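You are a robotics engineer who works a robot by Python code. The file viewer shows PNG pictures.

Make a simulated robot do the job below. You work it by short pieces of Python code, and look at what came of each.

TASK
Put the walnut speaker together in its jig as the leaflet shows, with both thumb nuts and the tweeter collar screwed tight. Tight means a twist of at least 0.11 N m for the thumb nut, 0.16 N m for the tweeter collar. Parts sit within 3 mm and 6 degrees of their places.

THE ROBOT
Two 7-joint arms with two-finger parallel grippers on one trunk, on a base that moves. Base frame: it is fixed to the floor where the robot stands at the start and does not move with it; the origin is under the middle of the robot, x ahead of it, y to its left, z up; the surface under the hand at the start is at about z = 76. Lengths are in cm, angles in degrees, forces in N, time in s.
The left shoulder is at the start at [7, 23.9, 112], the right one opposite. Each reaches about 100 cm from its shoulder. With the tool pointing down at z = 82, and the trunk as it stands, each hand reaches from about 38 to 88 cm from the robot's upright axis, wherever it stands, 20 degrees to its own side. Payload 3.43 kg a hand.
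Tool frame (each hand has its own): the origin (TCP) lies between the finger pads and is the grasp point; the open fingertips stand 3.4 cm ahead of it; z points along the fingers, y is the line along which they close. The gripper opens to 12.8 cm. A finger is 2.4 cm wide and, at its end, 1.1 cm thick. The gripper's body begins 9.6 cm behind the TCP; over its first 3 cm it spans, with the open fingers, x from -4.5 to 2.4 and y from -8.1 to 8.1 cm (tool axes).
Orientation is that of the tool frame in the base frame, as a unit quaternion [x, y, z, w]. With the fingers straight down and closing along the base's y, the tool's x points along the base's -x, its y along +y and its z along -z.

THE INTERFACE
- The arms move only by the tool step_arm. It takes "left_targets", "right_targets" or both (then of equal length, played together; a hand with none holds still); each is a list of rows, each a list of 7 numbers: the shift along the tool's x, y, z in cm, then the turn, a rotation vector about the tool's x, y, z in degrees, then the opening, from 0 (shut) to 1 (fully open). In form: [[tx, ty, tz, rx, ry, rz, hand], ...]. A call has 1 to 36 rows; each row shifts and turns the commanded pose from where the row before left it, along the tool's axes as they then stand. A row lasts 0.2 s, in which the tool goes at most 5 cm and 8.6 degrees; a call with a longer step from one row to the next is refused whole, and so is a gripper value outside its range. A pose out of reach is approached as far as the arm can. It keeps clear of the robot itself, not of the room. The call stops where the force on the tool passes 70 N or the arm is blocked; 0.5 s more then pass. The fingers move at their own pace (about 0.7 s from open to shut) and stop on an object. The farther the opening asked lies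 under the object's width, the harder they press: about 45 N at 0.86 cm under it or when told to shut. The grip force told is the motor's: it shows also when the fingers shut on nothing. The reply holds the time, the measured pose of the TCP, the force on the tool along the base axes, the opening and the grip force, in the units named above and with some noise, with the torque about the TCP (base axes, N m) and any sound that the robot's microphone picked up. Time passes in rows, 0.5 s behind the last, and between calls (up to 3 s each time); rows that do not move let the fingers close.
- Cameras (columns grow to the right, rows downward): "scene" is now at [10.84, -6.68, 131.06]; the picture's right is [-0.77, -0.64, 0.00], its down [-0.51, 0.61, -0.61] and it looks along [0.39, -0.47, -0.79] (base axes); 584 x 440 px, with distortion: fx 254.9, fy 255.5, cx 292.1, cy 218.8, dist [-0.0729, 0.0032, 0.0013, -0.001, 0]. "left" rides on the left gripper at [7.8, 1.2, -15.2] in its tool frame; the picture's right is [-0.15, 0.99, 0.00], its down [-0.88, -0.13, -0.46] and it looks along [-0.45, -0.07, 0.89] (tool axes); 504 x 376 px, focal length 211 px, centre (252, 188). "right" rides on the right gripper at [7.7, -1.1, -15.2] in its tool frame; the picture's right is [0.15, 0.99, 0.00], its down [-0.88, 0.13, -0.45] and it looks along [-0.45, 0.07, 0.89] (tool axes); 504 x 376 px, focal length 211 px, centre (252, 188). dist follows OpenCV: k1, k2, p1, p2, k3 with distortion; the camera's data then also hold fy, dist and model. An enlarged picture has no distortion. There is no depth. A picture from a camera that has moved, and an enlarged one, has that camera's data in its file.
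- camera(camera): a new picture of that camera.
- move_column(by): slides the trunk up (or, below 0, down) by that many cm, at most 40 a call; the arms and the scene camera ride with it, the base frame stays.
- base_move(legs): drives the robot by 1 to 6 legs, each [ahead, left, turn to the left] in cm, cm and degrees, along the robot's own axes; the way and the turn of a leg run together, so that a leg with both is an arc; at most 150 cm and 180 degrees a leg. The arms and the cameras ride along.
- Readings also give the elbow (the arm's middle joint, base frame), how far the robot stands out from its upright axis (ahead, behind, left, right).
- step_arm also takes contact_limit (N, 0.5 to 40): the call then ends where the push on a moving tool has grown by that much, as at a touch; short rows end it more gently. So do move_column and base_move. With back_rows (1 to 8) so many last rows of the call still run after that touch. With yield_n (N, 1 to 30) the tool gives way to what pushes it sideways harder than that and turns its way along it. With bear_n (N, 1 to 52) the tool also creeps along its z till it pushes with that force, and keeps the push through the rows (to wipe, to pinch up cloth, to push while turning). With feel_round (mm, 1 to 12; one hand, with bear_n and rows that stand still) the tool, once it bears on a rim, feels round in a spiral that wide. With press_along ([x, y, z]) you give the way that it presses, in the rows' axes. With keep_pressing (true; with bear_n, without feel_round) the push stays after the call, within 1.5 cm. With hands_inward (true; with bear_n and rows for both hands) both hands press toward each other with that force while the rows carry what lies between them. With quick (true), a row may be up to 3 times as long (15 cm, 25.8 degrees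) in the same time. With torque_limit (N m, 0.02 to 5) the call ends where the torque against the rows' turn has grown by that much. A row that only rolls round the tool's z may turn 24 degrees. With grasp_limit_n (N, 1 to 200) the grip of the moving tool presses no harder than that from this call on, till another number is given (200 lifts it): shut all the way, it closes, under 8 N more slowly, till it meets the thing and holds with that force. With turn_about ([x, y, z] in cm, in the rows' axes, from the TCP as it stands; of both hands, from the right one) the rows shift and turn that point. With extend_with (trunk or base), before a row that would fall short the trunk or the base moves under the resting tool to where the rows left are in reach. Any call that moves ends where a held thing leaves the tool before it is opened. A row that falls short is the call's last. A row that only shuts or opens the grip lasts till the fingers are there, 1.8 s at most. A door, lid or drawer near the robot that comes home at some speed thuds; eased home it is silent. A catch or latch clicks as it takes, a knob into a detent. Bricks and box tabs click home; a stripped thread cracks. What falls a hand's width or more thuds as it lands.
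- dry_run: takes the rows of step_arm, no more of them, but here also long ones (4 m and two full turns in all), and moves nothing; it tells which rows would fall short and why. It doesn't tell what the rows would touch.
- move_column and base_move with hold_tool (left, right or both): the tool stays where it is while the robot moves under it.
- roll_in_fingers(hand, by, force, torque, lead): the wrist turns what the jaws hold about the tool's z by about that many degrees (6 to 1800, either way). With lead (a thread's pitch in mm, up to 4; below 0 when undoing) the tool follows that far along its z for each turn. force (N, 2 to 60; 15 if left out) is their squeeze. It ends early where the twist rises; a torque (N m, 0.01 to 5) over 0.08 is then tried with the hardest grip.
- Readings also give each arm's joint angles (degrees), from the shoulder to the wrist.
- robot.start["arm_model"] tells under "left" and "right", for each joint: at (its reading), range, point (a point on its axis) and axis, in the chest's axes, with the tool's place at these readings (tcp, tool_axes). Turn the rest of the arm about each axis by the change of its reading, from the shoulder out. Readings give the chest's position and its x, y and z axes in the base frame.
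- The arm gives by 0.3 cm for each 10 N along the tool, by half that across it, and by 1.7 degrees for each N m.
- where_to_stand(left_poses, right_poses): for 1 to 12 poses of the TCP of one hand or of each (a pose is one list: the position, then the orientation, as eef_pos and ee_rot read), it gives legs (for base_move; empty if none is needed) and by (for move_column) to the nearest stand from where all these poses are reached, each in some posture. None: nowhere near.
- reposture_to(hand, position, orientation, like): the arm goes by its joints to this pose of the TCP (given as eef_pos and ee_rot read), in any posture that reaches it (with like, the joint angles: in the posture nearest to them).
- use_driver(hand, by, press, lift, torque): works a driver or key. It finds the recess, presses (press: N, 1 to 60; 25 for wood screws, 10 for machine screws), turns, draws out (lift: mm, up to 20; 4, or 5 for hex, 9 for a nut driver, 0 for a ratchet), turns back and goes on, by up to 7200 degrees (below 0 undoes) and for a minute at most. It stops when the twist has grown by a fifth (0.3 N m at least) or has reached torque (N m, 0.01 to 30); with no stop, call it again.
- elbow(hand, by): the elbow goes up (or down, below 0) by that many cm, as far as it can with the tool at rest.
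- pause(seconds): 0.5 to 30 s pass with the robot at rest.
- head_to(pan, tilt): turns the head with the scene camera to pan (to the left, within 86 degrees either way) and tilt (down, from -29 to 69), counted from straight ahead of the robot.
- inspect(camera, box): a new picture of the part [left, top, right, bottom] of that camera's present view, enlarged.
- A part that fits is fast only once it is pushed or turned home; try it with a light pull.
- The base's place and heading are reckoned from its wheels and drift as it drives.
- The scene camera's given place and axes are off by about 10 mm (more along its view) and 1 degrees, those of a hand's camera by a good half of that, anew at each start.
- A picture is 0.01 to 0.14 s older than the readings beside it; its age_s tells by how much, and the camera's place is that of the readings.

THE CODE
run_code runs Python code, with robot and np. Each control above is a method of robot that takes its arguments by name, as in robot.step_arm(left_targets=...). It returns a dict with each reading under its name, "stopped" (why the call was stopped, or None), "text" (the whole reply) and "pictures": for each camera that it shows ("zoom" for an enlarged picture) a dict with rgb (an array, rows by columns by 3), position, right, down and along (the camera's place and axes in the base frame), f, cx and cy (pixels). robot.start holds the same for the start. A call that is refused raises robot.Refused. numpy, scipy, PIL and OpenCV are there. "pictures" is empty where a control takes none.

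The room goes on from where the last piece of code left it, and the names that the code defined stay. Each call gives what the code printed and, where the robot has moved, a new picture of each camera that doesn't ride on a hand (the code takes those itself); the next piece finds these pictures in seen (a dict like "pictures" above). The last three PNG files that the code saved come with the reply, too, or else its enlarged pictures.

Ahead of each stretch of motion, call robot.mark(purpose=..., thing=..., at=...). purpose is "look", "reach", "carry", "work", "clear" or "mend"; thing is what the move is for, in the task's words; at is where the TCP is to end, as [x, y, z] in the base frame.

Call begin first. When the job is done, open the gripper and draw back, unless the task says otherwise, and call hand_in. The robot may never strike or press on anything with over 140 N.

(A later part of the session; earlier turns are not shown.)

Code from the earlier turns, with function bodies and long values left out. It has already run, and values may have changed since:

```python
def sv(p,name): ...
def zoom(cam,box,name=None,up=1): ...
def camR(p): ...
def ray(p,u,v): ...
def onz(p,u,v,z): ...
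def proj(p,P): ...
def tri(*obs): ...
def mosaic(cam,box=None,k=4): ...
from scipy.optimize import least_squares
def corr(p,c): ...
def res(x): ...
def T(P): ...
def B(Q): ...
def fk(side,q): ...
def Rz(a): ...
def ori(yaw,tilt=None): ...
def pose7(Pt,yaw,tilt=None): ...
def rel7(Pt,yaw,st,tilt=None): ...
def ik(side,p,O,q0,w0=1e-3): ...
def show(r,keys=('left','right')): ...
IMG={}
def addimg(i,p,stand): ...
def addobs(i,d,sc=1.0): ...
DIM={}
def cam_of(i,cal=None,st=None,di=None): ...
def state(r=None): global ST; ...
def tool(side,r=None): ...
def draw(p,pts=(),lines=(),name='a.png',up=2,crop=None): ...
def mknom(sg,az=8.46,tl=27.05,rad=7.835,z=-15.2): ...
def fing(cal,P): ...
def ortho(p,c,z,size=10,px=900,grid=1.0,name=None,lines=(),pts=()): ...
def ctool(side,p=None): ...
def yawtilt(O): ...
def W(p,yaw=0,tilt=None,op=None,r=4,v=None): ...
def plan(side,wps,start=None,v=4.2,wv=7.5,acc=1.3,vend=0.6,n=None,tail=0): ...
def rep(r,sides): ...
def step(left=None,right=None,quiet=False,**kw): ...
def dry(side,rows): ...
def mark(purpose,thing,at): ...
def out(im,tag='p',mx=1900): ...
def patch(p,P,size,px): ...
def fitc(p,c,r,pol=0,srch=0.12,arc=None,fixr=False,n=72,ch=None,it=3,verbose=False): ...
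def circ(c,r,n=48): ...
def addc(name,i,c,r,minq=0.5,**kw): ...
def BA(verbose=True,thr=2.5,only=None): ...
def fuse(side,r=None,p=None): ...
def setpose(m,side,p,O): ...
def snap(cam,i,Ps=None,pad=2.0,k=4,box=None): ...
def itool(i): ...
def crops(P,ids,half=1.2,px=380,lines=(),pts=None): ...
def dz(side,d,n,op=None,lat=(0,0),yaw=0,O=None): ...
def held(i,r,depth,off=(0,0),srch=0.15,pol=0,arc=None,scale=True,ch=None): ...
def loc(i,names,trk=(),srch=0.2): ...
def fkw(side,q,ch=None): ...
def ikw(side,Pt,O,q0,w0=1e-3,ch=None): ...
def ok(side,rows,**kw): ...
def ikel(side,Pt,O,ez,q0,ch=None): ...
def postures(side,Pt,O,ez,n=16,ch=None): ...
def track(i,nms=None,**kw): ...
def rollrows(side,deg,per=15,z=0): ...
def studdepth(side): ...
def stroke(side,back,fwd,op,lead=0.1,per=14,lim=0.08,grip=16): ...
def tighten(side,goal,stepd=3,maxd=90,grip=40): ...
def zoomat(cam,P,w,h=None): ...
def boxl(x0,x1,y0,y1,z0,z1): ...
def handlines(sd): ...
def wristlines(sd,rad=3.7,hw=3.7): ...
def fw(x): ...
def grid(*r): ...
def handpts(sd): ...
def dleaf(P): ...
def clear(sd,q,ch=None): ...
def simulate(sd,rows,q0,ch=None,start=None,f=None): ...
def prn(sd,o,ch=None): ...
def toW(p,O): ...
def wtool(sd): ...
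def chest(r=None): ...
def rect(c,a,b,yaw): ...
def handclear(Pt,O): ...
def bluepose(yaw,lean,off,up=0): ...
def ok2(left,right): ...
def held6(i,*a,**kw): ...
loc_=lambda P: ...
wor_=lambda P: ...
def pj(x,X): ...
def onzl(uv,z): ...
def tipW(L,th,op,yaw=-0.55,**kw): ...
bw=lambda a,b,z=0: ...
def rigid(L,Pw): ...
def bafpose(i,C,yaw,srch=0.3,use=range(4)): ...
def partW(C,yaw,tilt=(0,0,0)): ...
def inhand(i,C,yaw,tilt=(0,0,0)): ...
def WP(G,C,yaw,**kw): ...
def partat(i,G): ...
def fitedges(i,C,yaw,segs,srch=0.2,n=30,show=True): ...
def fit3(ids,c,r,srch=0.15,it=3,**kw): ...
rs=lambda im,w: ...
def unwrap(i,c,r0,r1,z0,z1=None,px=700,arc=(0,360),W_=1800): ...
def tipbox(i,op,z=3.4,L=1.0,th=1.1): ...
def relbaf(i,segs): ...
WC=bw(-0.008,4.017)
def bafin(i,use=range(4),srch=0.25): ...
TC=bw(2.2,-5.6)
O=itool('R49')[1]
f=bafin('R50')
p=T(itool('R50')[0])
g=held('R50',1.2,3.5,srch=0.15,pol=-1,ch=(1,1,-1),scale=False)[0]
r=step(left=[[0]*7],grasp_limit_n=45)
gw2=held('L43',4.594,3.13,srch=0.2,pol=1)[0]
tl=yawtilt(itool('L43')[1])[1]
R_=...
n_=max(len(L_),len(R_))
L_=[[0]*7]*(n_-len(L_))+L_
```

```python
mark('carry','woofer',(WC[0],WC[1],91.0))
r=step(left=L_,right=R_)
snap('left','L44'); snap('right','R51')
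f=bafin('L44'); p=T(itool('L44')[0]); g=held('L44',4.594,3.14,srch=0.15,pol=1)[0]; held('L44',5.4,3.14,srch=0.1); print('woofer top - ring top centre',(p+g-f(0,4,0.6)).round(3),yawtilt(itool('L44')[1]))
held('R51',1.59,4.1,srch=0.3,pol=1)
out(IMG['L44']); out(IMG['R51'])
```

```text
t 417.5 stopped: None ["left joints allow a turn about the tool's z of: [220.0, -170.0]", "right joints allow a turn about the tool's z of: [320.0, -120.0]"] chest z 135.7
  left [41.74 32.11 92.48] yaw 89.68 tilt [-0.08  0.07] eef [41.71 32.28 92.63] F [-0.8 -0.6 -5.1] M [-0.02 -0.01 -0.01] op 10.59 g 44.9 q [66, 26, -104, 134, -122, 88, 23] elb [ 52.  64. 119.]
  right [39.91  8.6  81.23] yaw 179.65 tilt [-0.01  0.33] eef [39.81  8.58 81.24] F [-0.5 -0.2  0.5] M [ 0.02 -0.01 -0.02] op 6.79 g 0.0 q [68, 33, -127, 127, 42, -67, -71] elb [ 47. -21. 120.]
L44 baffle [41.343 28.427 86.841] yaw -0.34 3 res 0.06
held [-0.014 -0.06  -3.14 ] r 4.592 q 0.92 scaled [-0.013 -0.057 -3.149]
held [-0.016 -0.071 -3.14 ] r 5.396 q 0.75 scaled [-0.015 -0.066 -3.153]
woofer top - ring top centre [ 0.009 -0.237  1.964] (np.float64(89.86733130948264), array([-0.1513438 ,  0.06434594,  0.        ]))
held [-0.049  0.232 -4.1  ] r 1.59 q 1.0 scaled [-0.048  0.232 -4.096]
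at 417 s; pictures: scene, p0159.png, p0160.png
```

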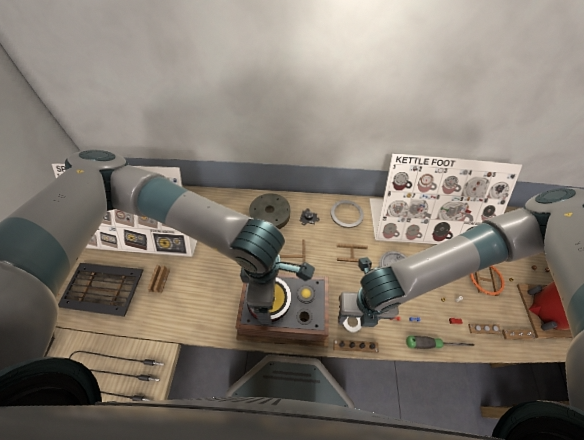

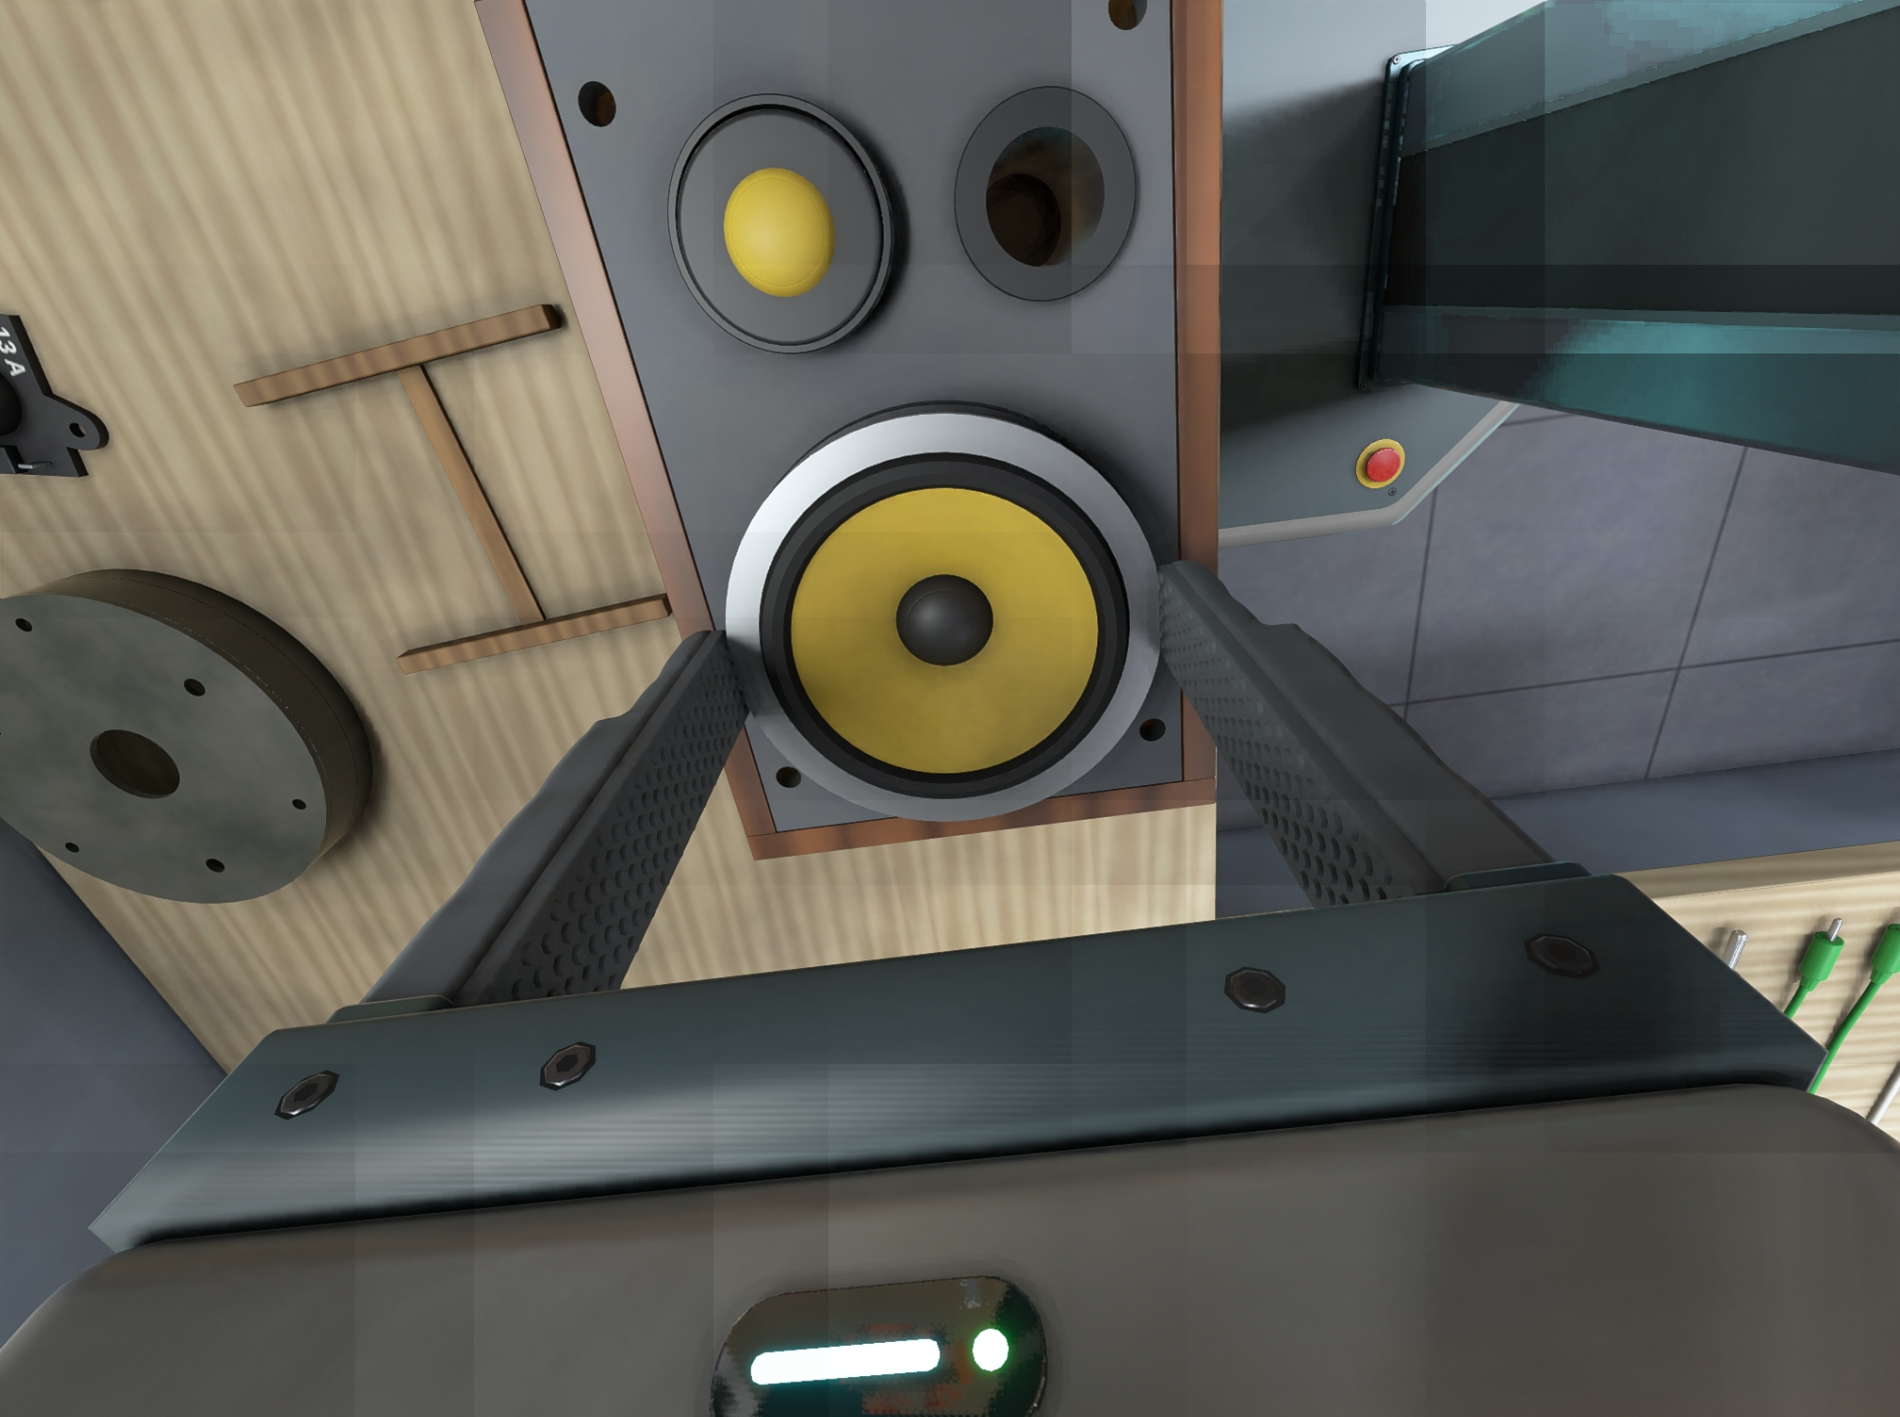

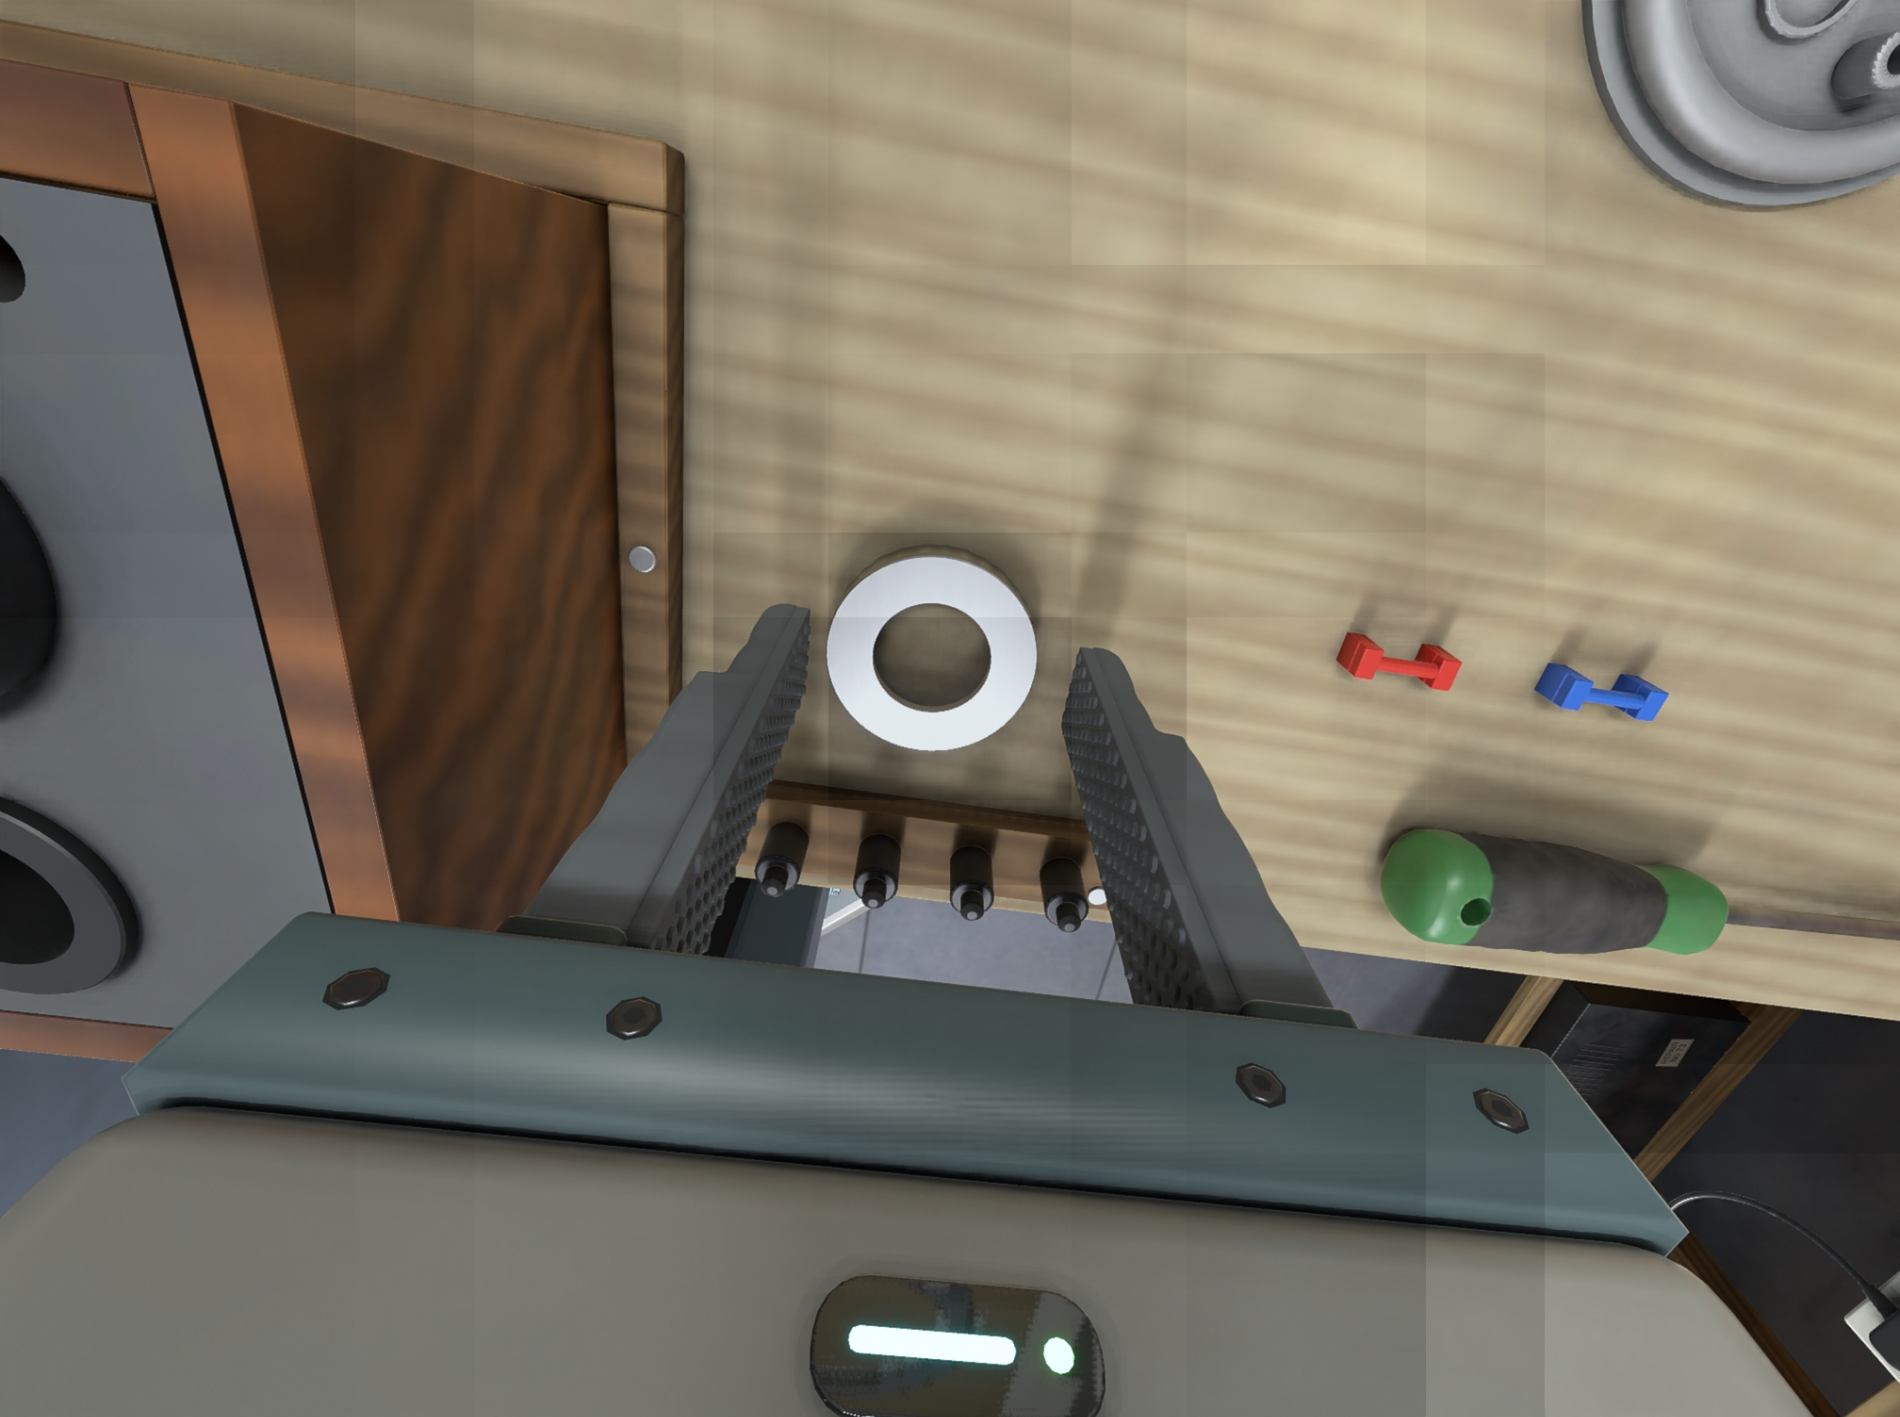

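```python
FEAT={'hFL':((-5.6,8.5,0),0.39,{}),'hFR':((-5.6,-8.5,0),0.39,{}),'hBR':((5.6,-8.5,0),0.39,{}),'hBL':((5.6,8.5,0),0.39,{}),'port':((-3.6,-5.4,0.3),1.29,dict(pol=1))}
def reg(i,skip=(),srch=0.25,extra={}):
    "fit picture i's camera pose to the baffle model"
    c=cam_of(i); X=[];U=[];N=[]
    for n,(l,r0,kw) in {**FEAT,**extra}.items():
        if n in skip: continue
        cc,rr,q=fitc(c,bw(*l),r0,srch=min(srch,0.8*r0),**kw)
        if q>0.6 and abs(rr-r0)<0.025: X.append(B(bw(*l))); U.append(proj(c,B(cc))[0]); N.append(n)
    X=np.array(X);U=np.array(U); sg_=np.array([.15,.15,.15,.15,.15,.15])
    fn=lambda d:np.r_[(proj(cam_of(i,di={i:d}),X)-U).ravel()/0.4,d/sg_]
    d=least_squares(fn,np.zeros(6)).x; DIM[i]=d; p,O=itool(i)
    print(i,N,'res px',np.abs(fn(d)[:-6]*0.4).max().round(1),'d',d.round(2),'tool',T(p).round(3),np.round(yawtilt(O)[0],2),yawtilt(O)[1][:2].round(2)); return T(p)
p=reg('L44'); g=held('L44',4.594,3.14,srch=0.15,pol=1)[0]; print('woofer top - ring top centre',(p+g-bw(0,4,0.6)).round(3))
for i in ['R40','R47','R50']: reg(i)
```

```text
L44 ['hFL', 'hBR', 'hBL', 'port'] res px 0.1 d [-0.04  0.01 -0.1  -0.09 -0.02  0.08] tool [41.436 32.23  92.661] 89.78 [-0.06  0.07]
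held [-0.015 -0.055 -3.14 ] r 4.593 q 0.86 scaled [-0.015 -0.053 -3.144]
woofer top - ring top centre [-0.    -0.263  1.968]
R40 ['hFL', 'hFR', 'hBL', 'port'] res px 0.1 d [-0.02  0.04 -0.03  0.03 -0.04 -0.02] tool [41.404 32.451 91.066] -0.28 [0.09 0.05]
R47 ['hFL', 'hFR', 'hBL', 'port'] res px 0.1 d [-0.05 -0.01 -0.01  0.03  0.03 -0.05] tool [43.619 22.776 91.275] 0.15 [0.36 0.2 ]
R50 ['hFL', 'hFR', 'hBL', 'port'] res px 0.1 d [-0.09  0.04 -0.05  0.03 -0.   -0.01] tool [43.609 22.792 91.349] 0.14 [ 0.07 -0.05]
at 417 s; pictures: none, as the robot has not moved
```

```python
O=itool('L44')[1]
r=step(left=dz('left',0.5,2,lat=(0,0.21),op=0,O=O)+dz('left',1.0,4,op=0,O=O),contact_limit=4)
snap('left','L45'); p=reg('L45'); g=held('L45',4.594,3.14,srch=0.15,pol=1)[0]; print('woofer top - ring top centre',(p+g-bw(0,4,0.6)).round(3)); out(crops(WC+[0,0,0.7],['L45'],half=7.5,px=800,pts=[]))
```

```text
t 419.1 stopped: None ["left joints allow a turn about the tool's z of: [220.0, -170.0]"] chest z 135.7
  left [41.78 32.58 91.12] yaw 89.74 tilt [-0.02  0.03] eef [41.61 32.43 91.19] F [-0.3  0.3 -4.8] M [0.03 0.01 0.02] op 10.59 g 45.1 q [65, 26, -105, 133, -124, 88, 22] elb [ 51.  65. 118.]
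L45 ['hFL', 'hBR', 'hBL', 'port'] res px 0.1 d [-0.06 -0.02 -0.02 -0.04 -0.02  0.08] tool [41.418 32.525 91.166] 89.77 [-0.02  0.04]
held [-0.013 -0.053 -3.14 ] r 4.593 q 0.86 scaled [-0.013 -0.051 -3.143]
woofer top - ring top centre [-0.016  0.034  0.473]
at 419 s; pictures: scene, p0161.png
```

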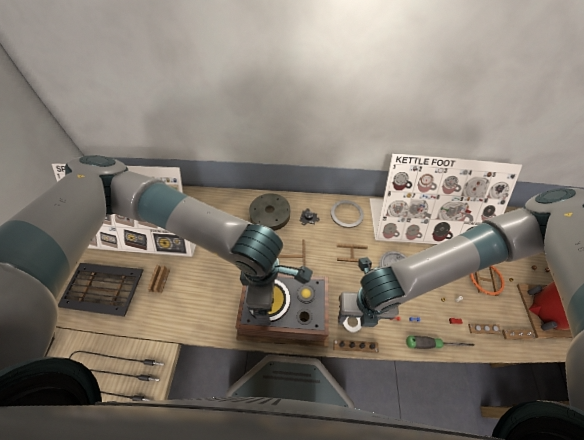

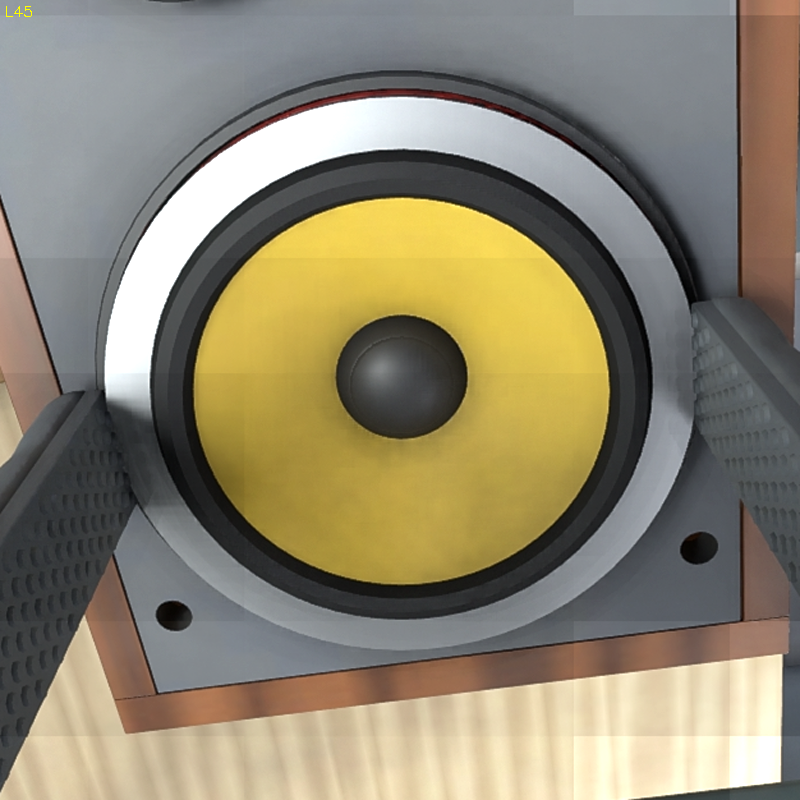

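```python
import inspect as _i
print(FEAT)
m=snap('left','L46'); p=reg('L46'); o=held('L46',4.594,3.14,pol=1); print(p+o[0]-WC); out(m)
```

```text
{'hFL': ((-5.6, 8.5, 0), 0.39, {}), 'hFR': ((-5.6, -8.5, 0), 0.39, {}), 'hBR': ((5.6, -8.5, 0), 0.39, {}), 'hBL': ((5.6, 8.5, 0), 0.39, {}), 'port': ((-3.6, -5.4, 0.3), 1.29, {'pol': 1})}
L46 ['hFL', 'hBR', 'hBL', 'port'] res px 0.1 d [-0.06 -0.02 -0.02 -0.04 -0.02  0.08] tool [41.418 32.525 91.166] 89.77 [-0.02  0.04]
held [-0.013 -0.054 -3.14 ] r 4.593 q 0.88 scaled [-0.013 -0.051 -3.145]
[-0.0080648   0.01662631  1.07112883]
at 419 s; pictures: p0162.png
```

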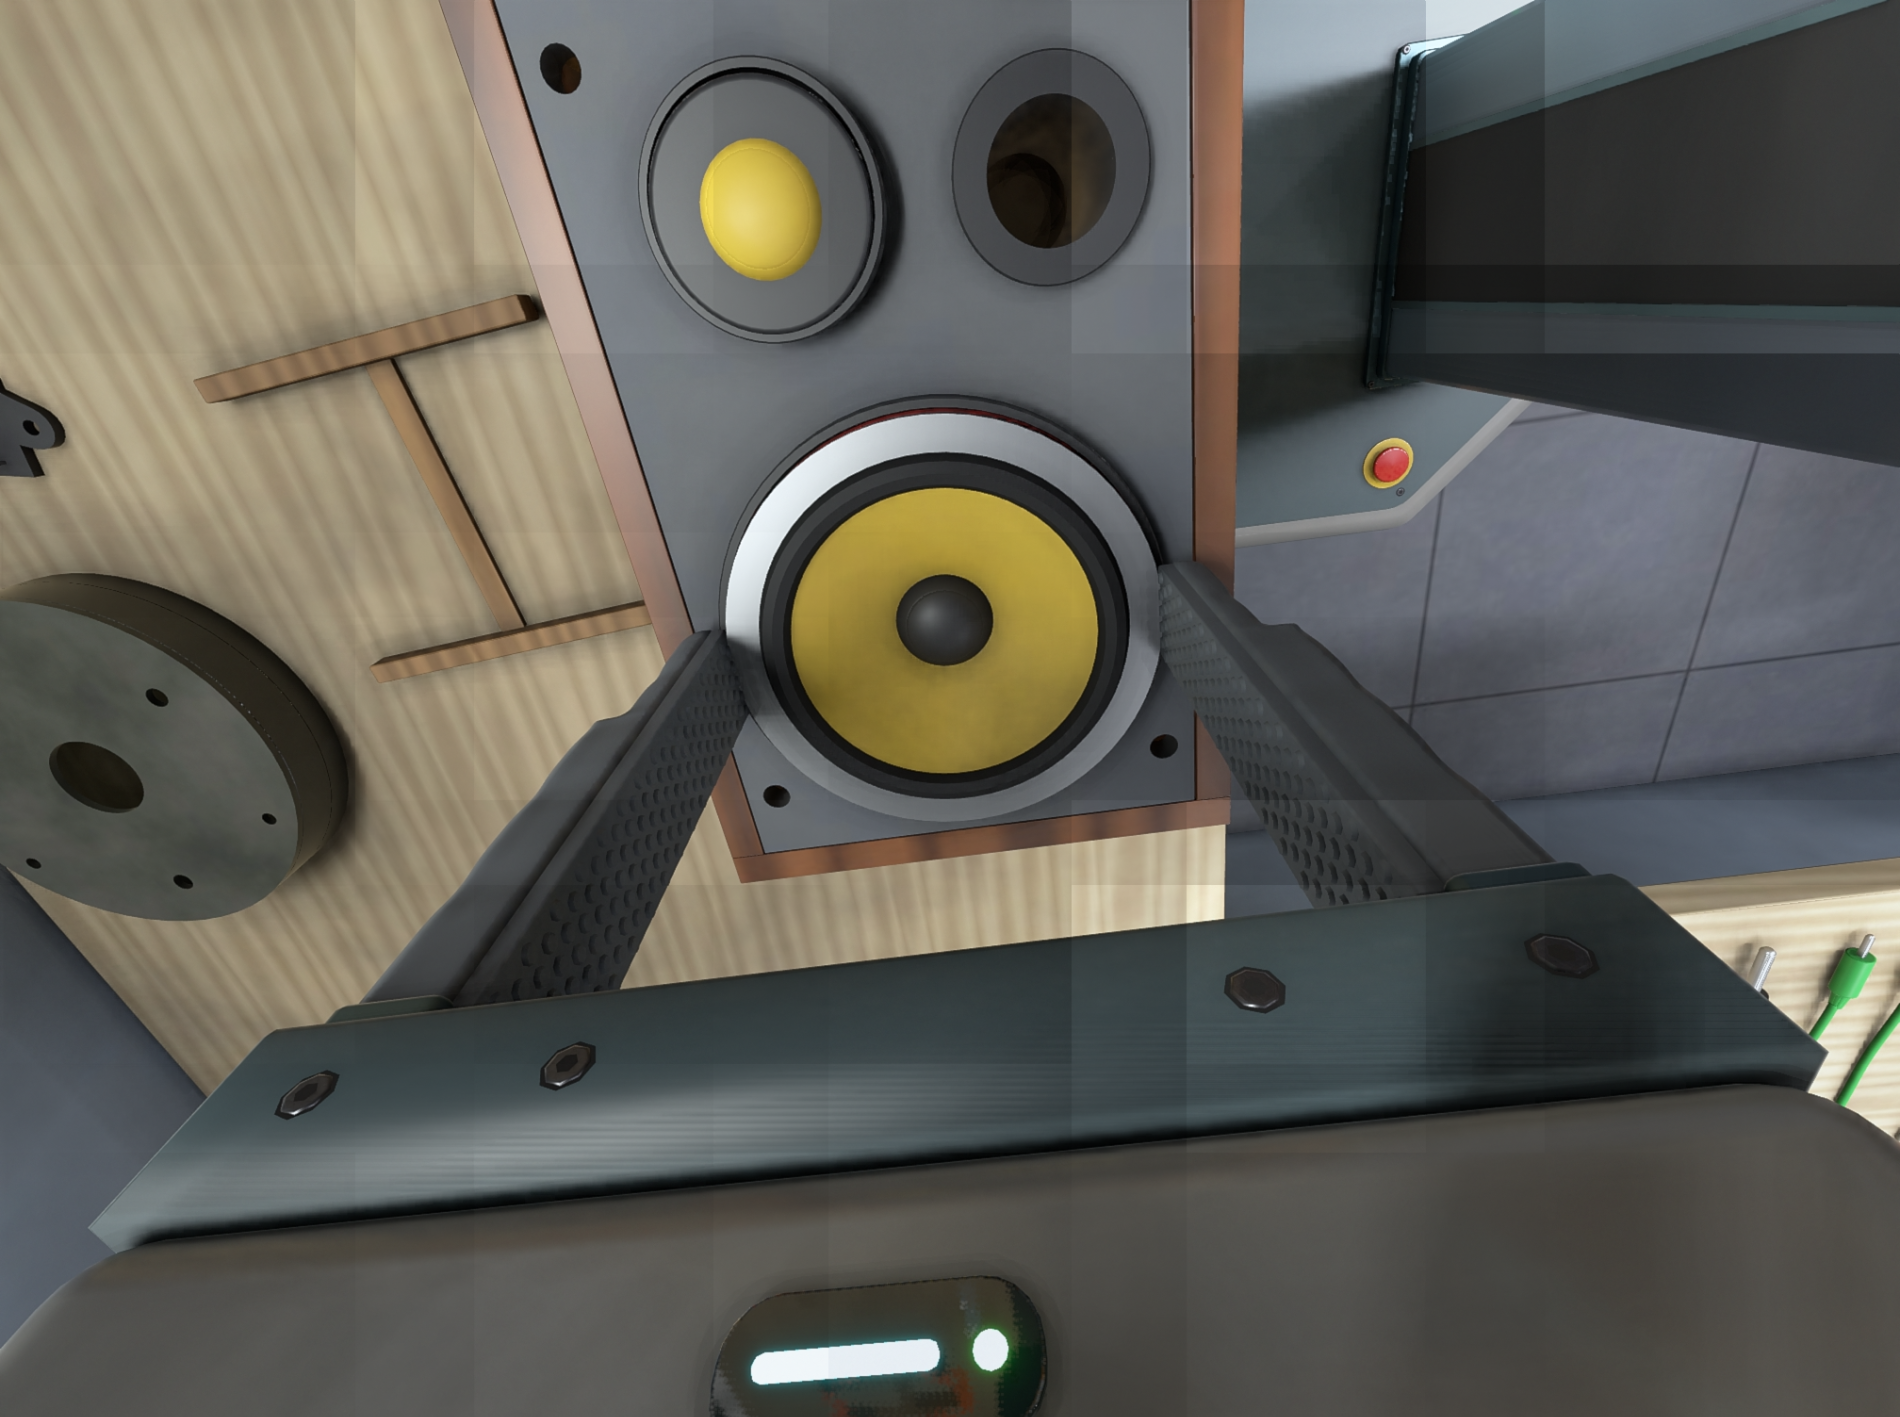

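```python
r=step(left=dz('left',0.5,5,op=0,lat=(0.01,-0.02)),contact_limit=3)
m=snap('left','L47'); p=reg('L47'); o=held('L47',4.594,3.14,pol=1); print(p+o[0]-WC); out(m)
```

```text
t 420.5 stopped: stopped in row 5 (left hand): the force on the tool changed by as much as was asked; the commanded pose now lies on the row's line, as far along as the tool got ["left joints allow a turn about the tool's z of: [220.0, -170.0]", "stopped in row 5 (left hand): the force on the tool changed by as much as was asked; the commanded pose now lies on the row's line, as far along as the tool got"] chest z 135.69
  left [41.81 32.48 91.02] yaw 89.77 tilt [ 0.06 -0.09] eef [41.7  32.59 90.91] F [-0.2  0.8 -4.1] M [ 0.01 -0.06  0.03] op 10.59 g 45.0 q [65, 26, -105, 133, -124, 88, 22] elb [ 51.  65. 118.]
L47 ['hFL', 'hBR', 'hBL', 'port'] res px 0.0 d [ 0.02  0.03 -0.05 -0.04 -0.02  0.08] tool [41.406 32.6   91.028] 89.84 [ 0.02 -0.02]
held [-0.009 -0.049 -3.14 ] r 4.594 q 0.88 scaled [-0.009 -0.05  -3.139]
[-0.01630494  0.09377733  0.93818189]
at 420 s; pictures: scene, p0163.png
```

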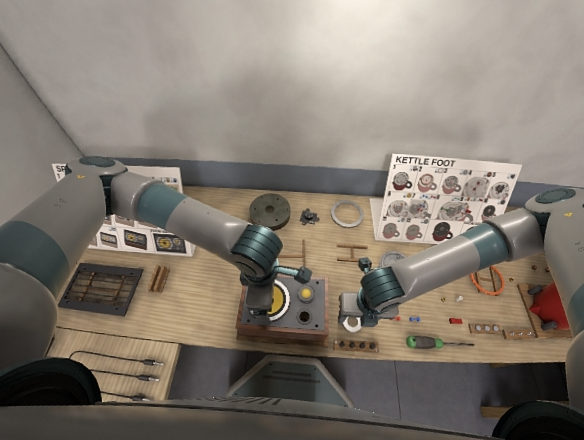

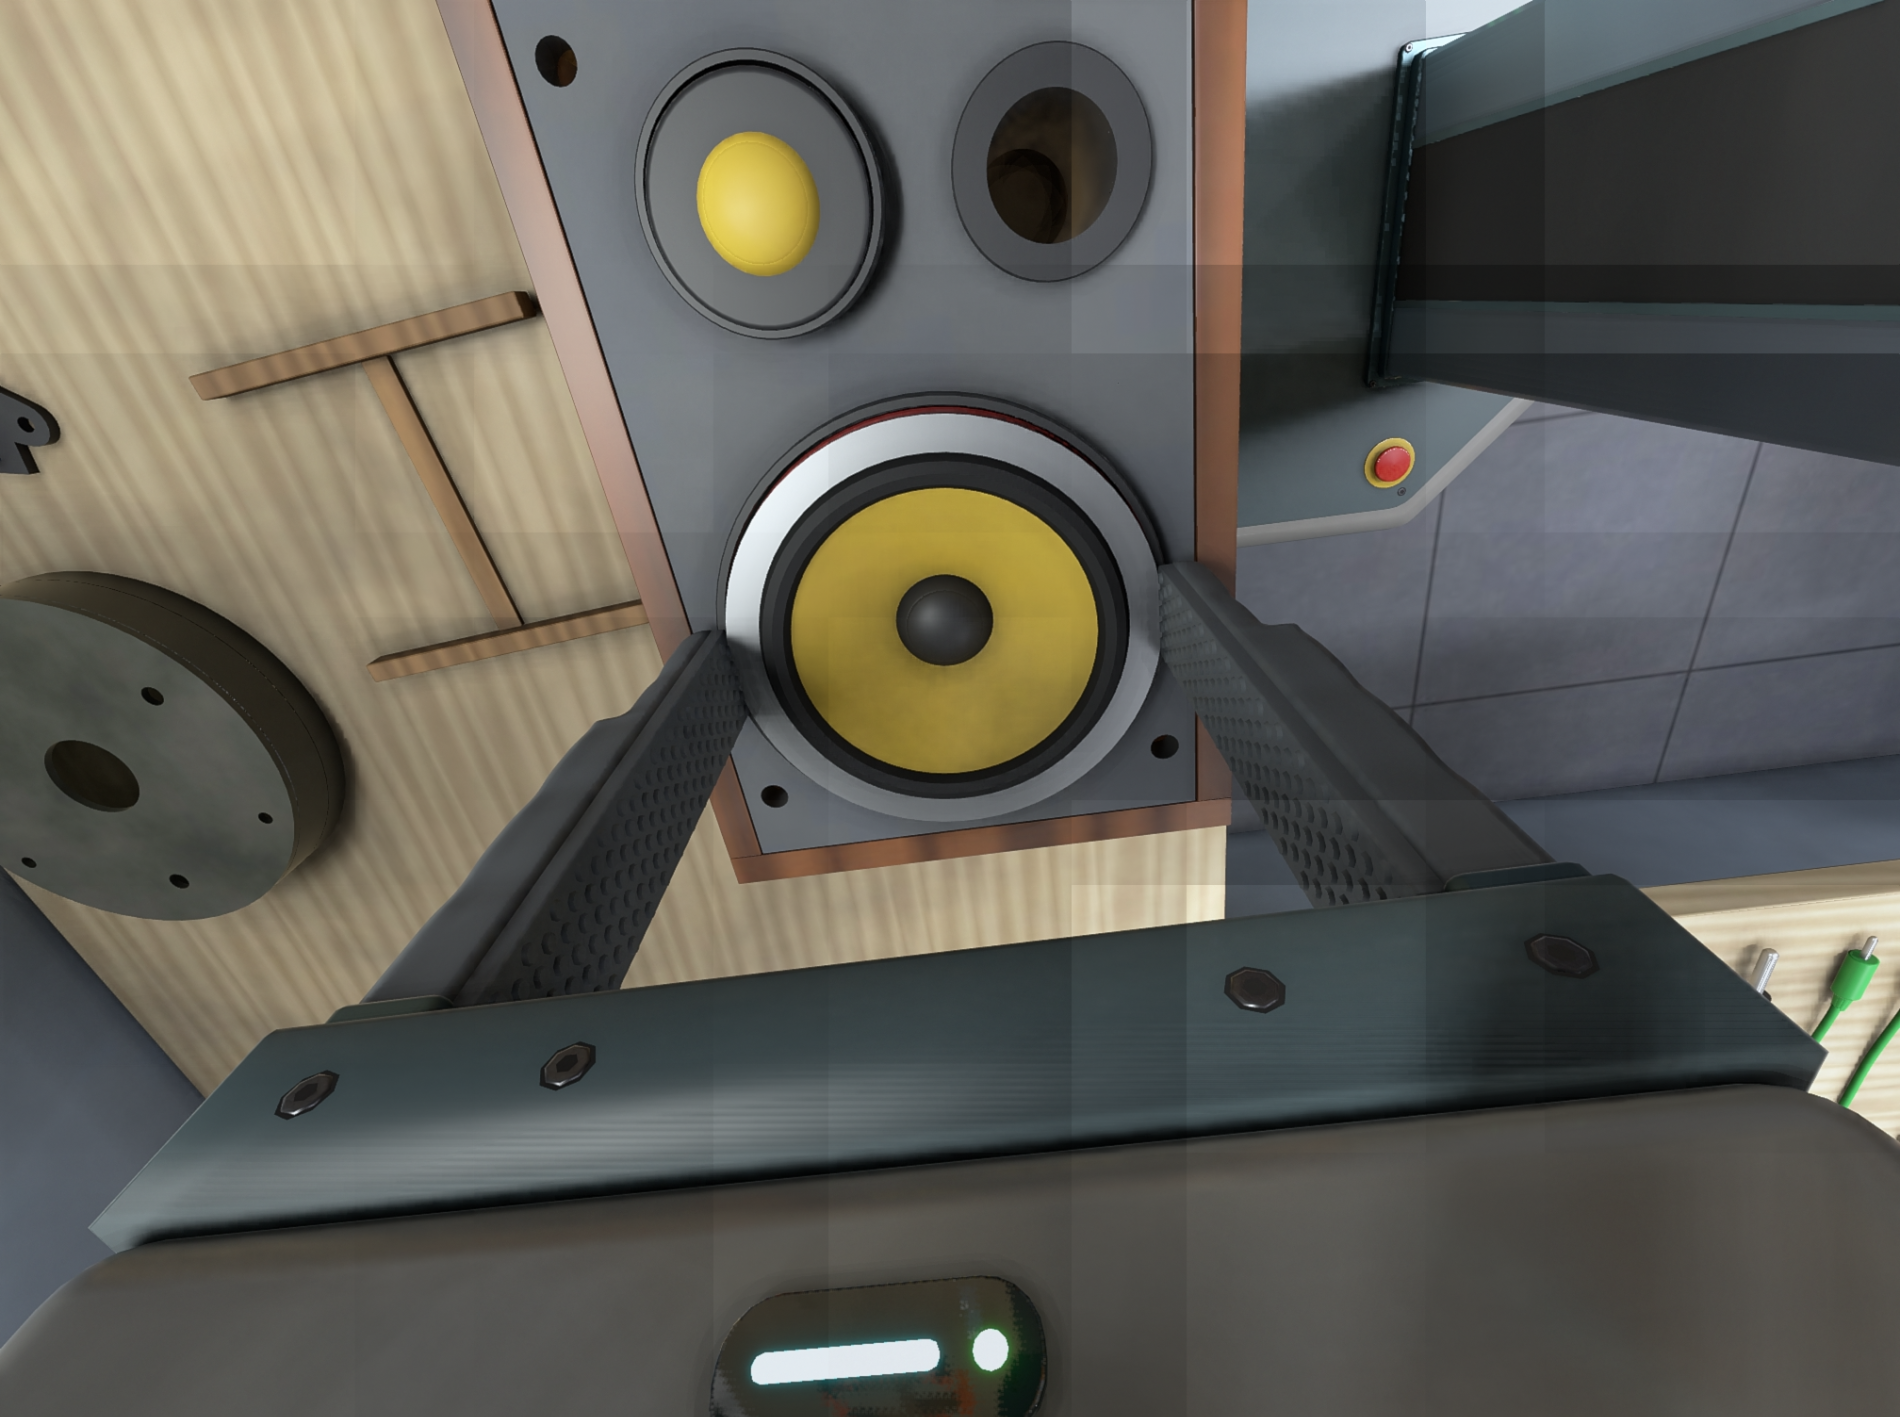

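```python
r=step(left=dz('left',0.0,2,op=0,lat=(0.015,-0.11))+dz('left',0.1,2,op=0),contact_limit=2)
m=snap('left','L48'); p=reg('L48'); o=held('L48',4.594,3.14,pol=1); print(p+o[0]-WC)
```

```text
t 422.0 stopped: stopped in row 4 (left hand): the force on the tool changed by as much as was asked; the commanded pose now lies on the row's line, as far along as the tool got ["left joints allow a turn about the tool's z of: [220.0, -170.0]", "stopped in row 4 (left hand): the force on the tool changed by as much as was asked; the commanded pose now lies on the row's line, as far along as the tool got"] chest z 135.69
  left [41.86 32.49 90.94] yaw 89.67 tilt [ 0.02 -0.03] eef [41.66 32.44 90.91] F [ 0.5 -0.3 -3.6] M [-0.03 -0.06 -0.03] op 10.59 g 45.0 q [65, 26, -105, 133, -124, 88, 22] elb [ 51.  65. 118.]
L48 ['hFL', 'hBR', 'hBL', 'port'] res px 0.0 d [-0.01  0.04 -0.09 -0.04 -0.02  0.05] tool [41.443 32.514 91.028] 89.76 [-0.01  0.  ]
held [-0.01  -0.053 -3.14 ] r 4.593 q 0.88 scaled [-0.01  -0.051 -3.145]
[0.01949174 0.00647219 0.93337154]
at 422 s; pictures: scene, 2810_zoom.png, 2811_zoom.png, 2812_zoom.png
```

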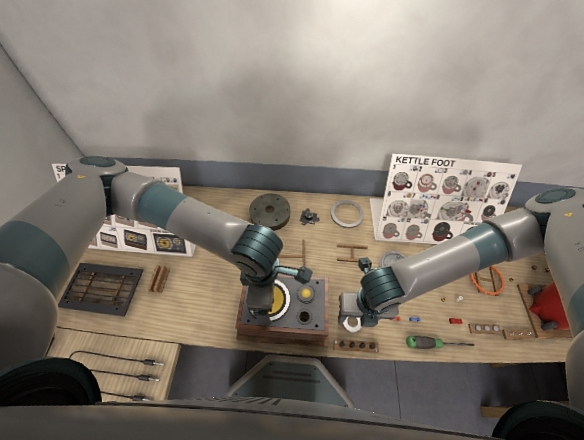

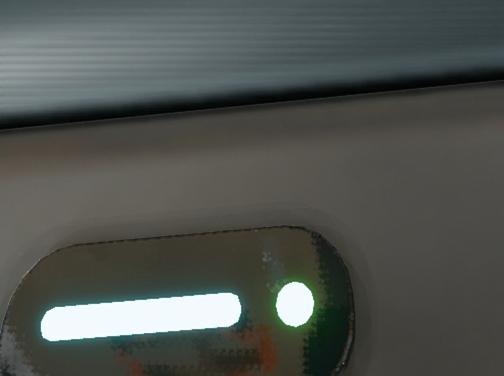

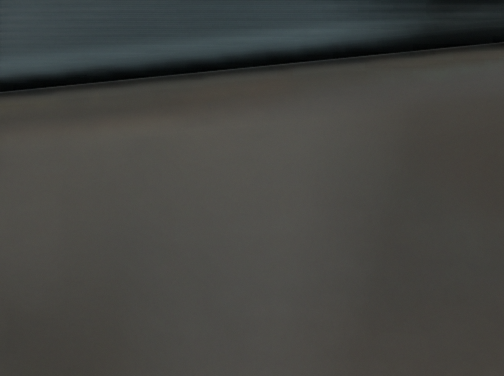

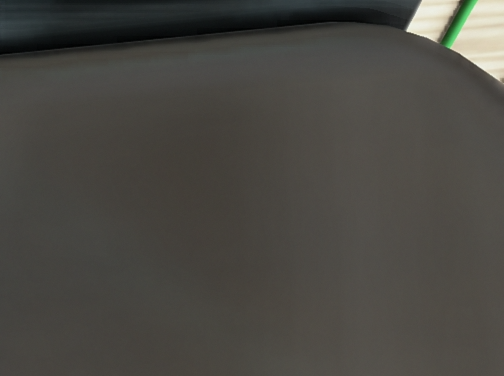

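```python
mark('clear','woofer',[41.44,32.51,91.2])
r=step(left=[[0,0,0,0,0,0,11.3/12.8]]+dz('left',-0.15,1,op=11.3))
m=snap('left','L49'); p=reg('L49'); o=held('L49',4.594,3.6,pol=1,srch=0.25); print(p+o[0]-WC); out(m)
```

```text
t 422.8 stopped: None ["left joints allow a turn about the tool's z of: [220.0, -170.0]"] chest z 135.7
  left [41.66 32.37 91.01] yaw 89.73 tilt [-0.02  0.04] eef [41.67 32.52 91.07] F [-0.6  0.  -0.1] M [-0.01 -0.    0.  ] op 11.3 g 0.0 q [65, 26, -105, 133, -124, 88, 22] elb [ 51.  64. 118.]
L49 ['hFL', 'hBR', 'hBL', 'port'] res px 0.1 d [-0.02 -0.02 -0.03 -0.05 -0.01  0.09] tool [41.346 32.469 91.067] 89.75 [-0.01  0.06]
held [ 0.1    0.074 -3.6  ] r 4.639 q 0.88 scaled [ 8.700e-02 -2.000e-03 -3.416e+00]
[0.01935263 0.01068716 0.70035913]
at 423 s; pictures: scene, p0164.png
```

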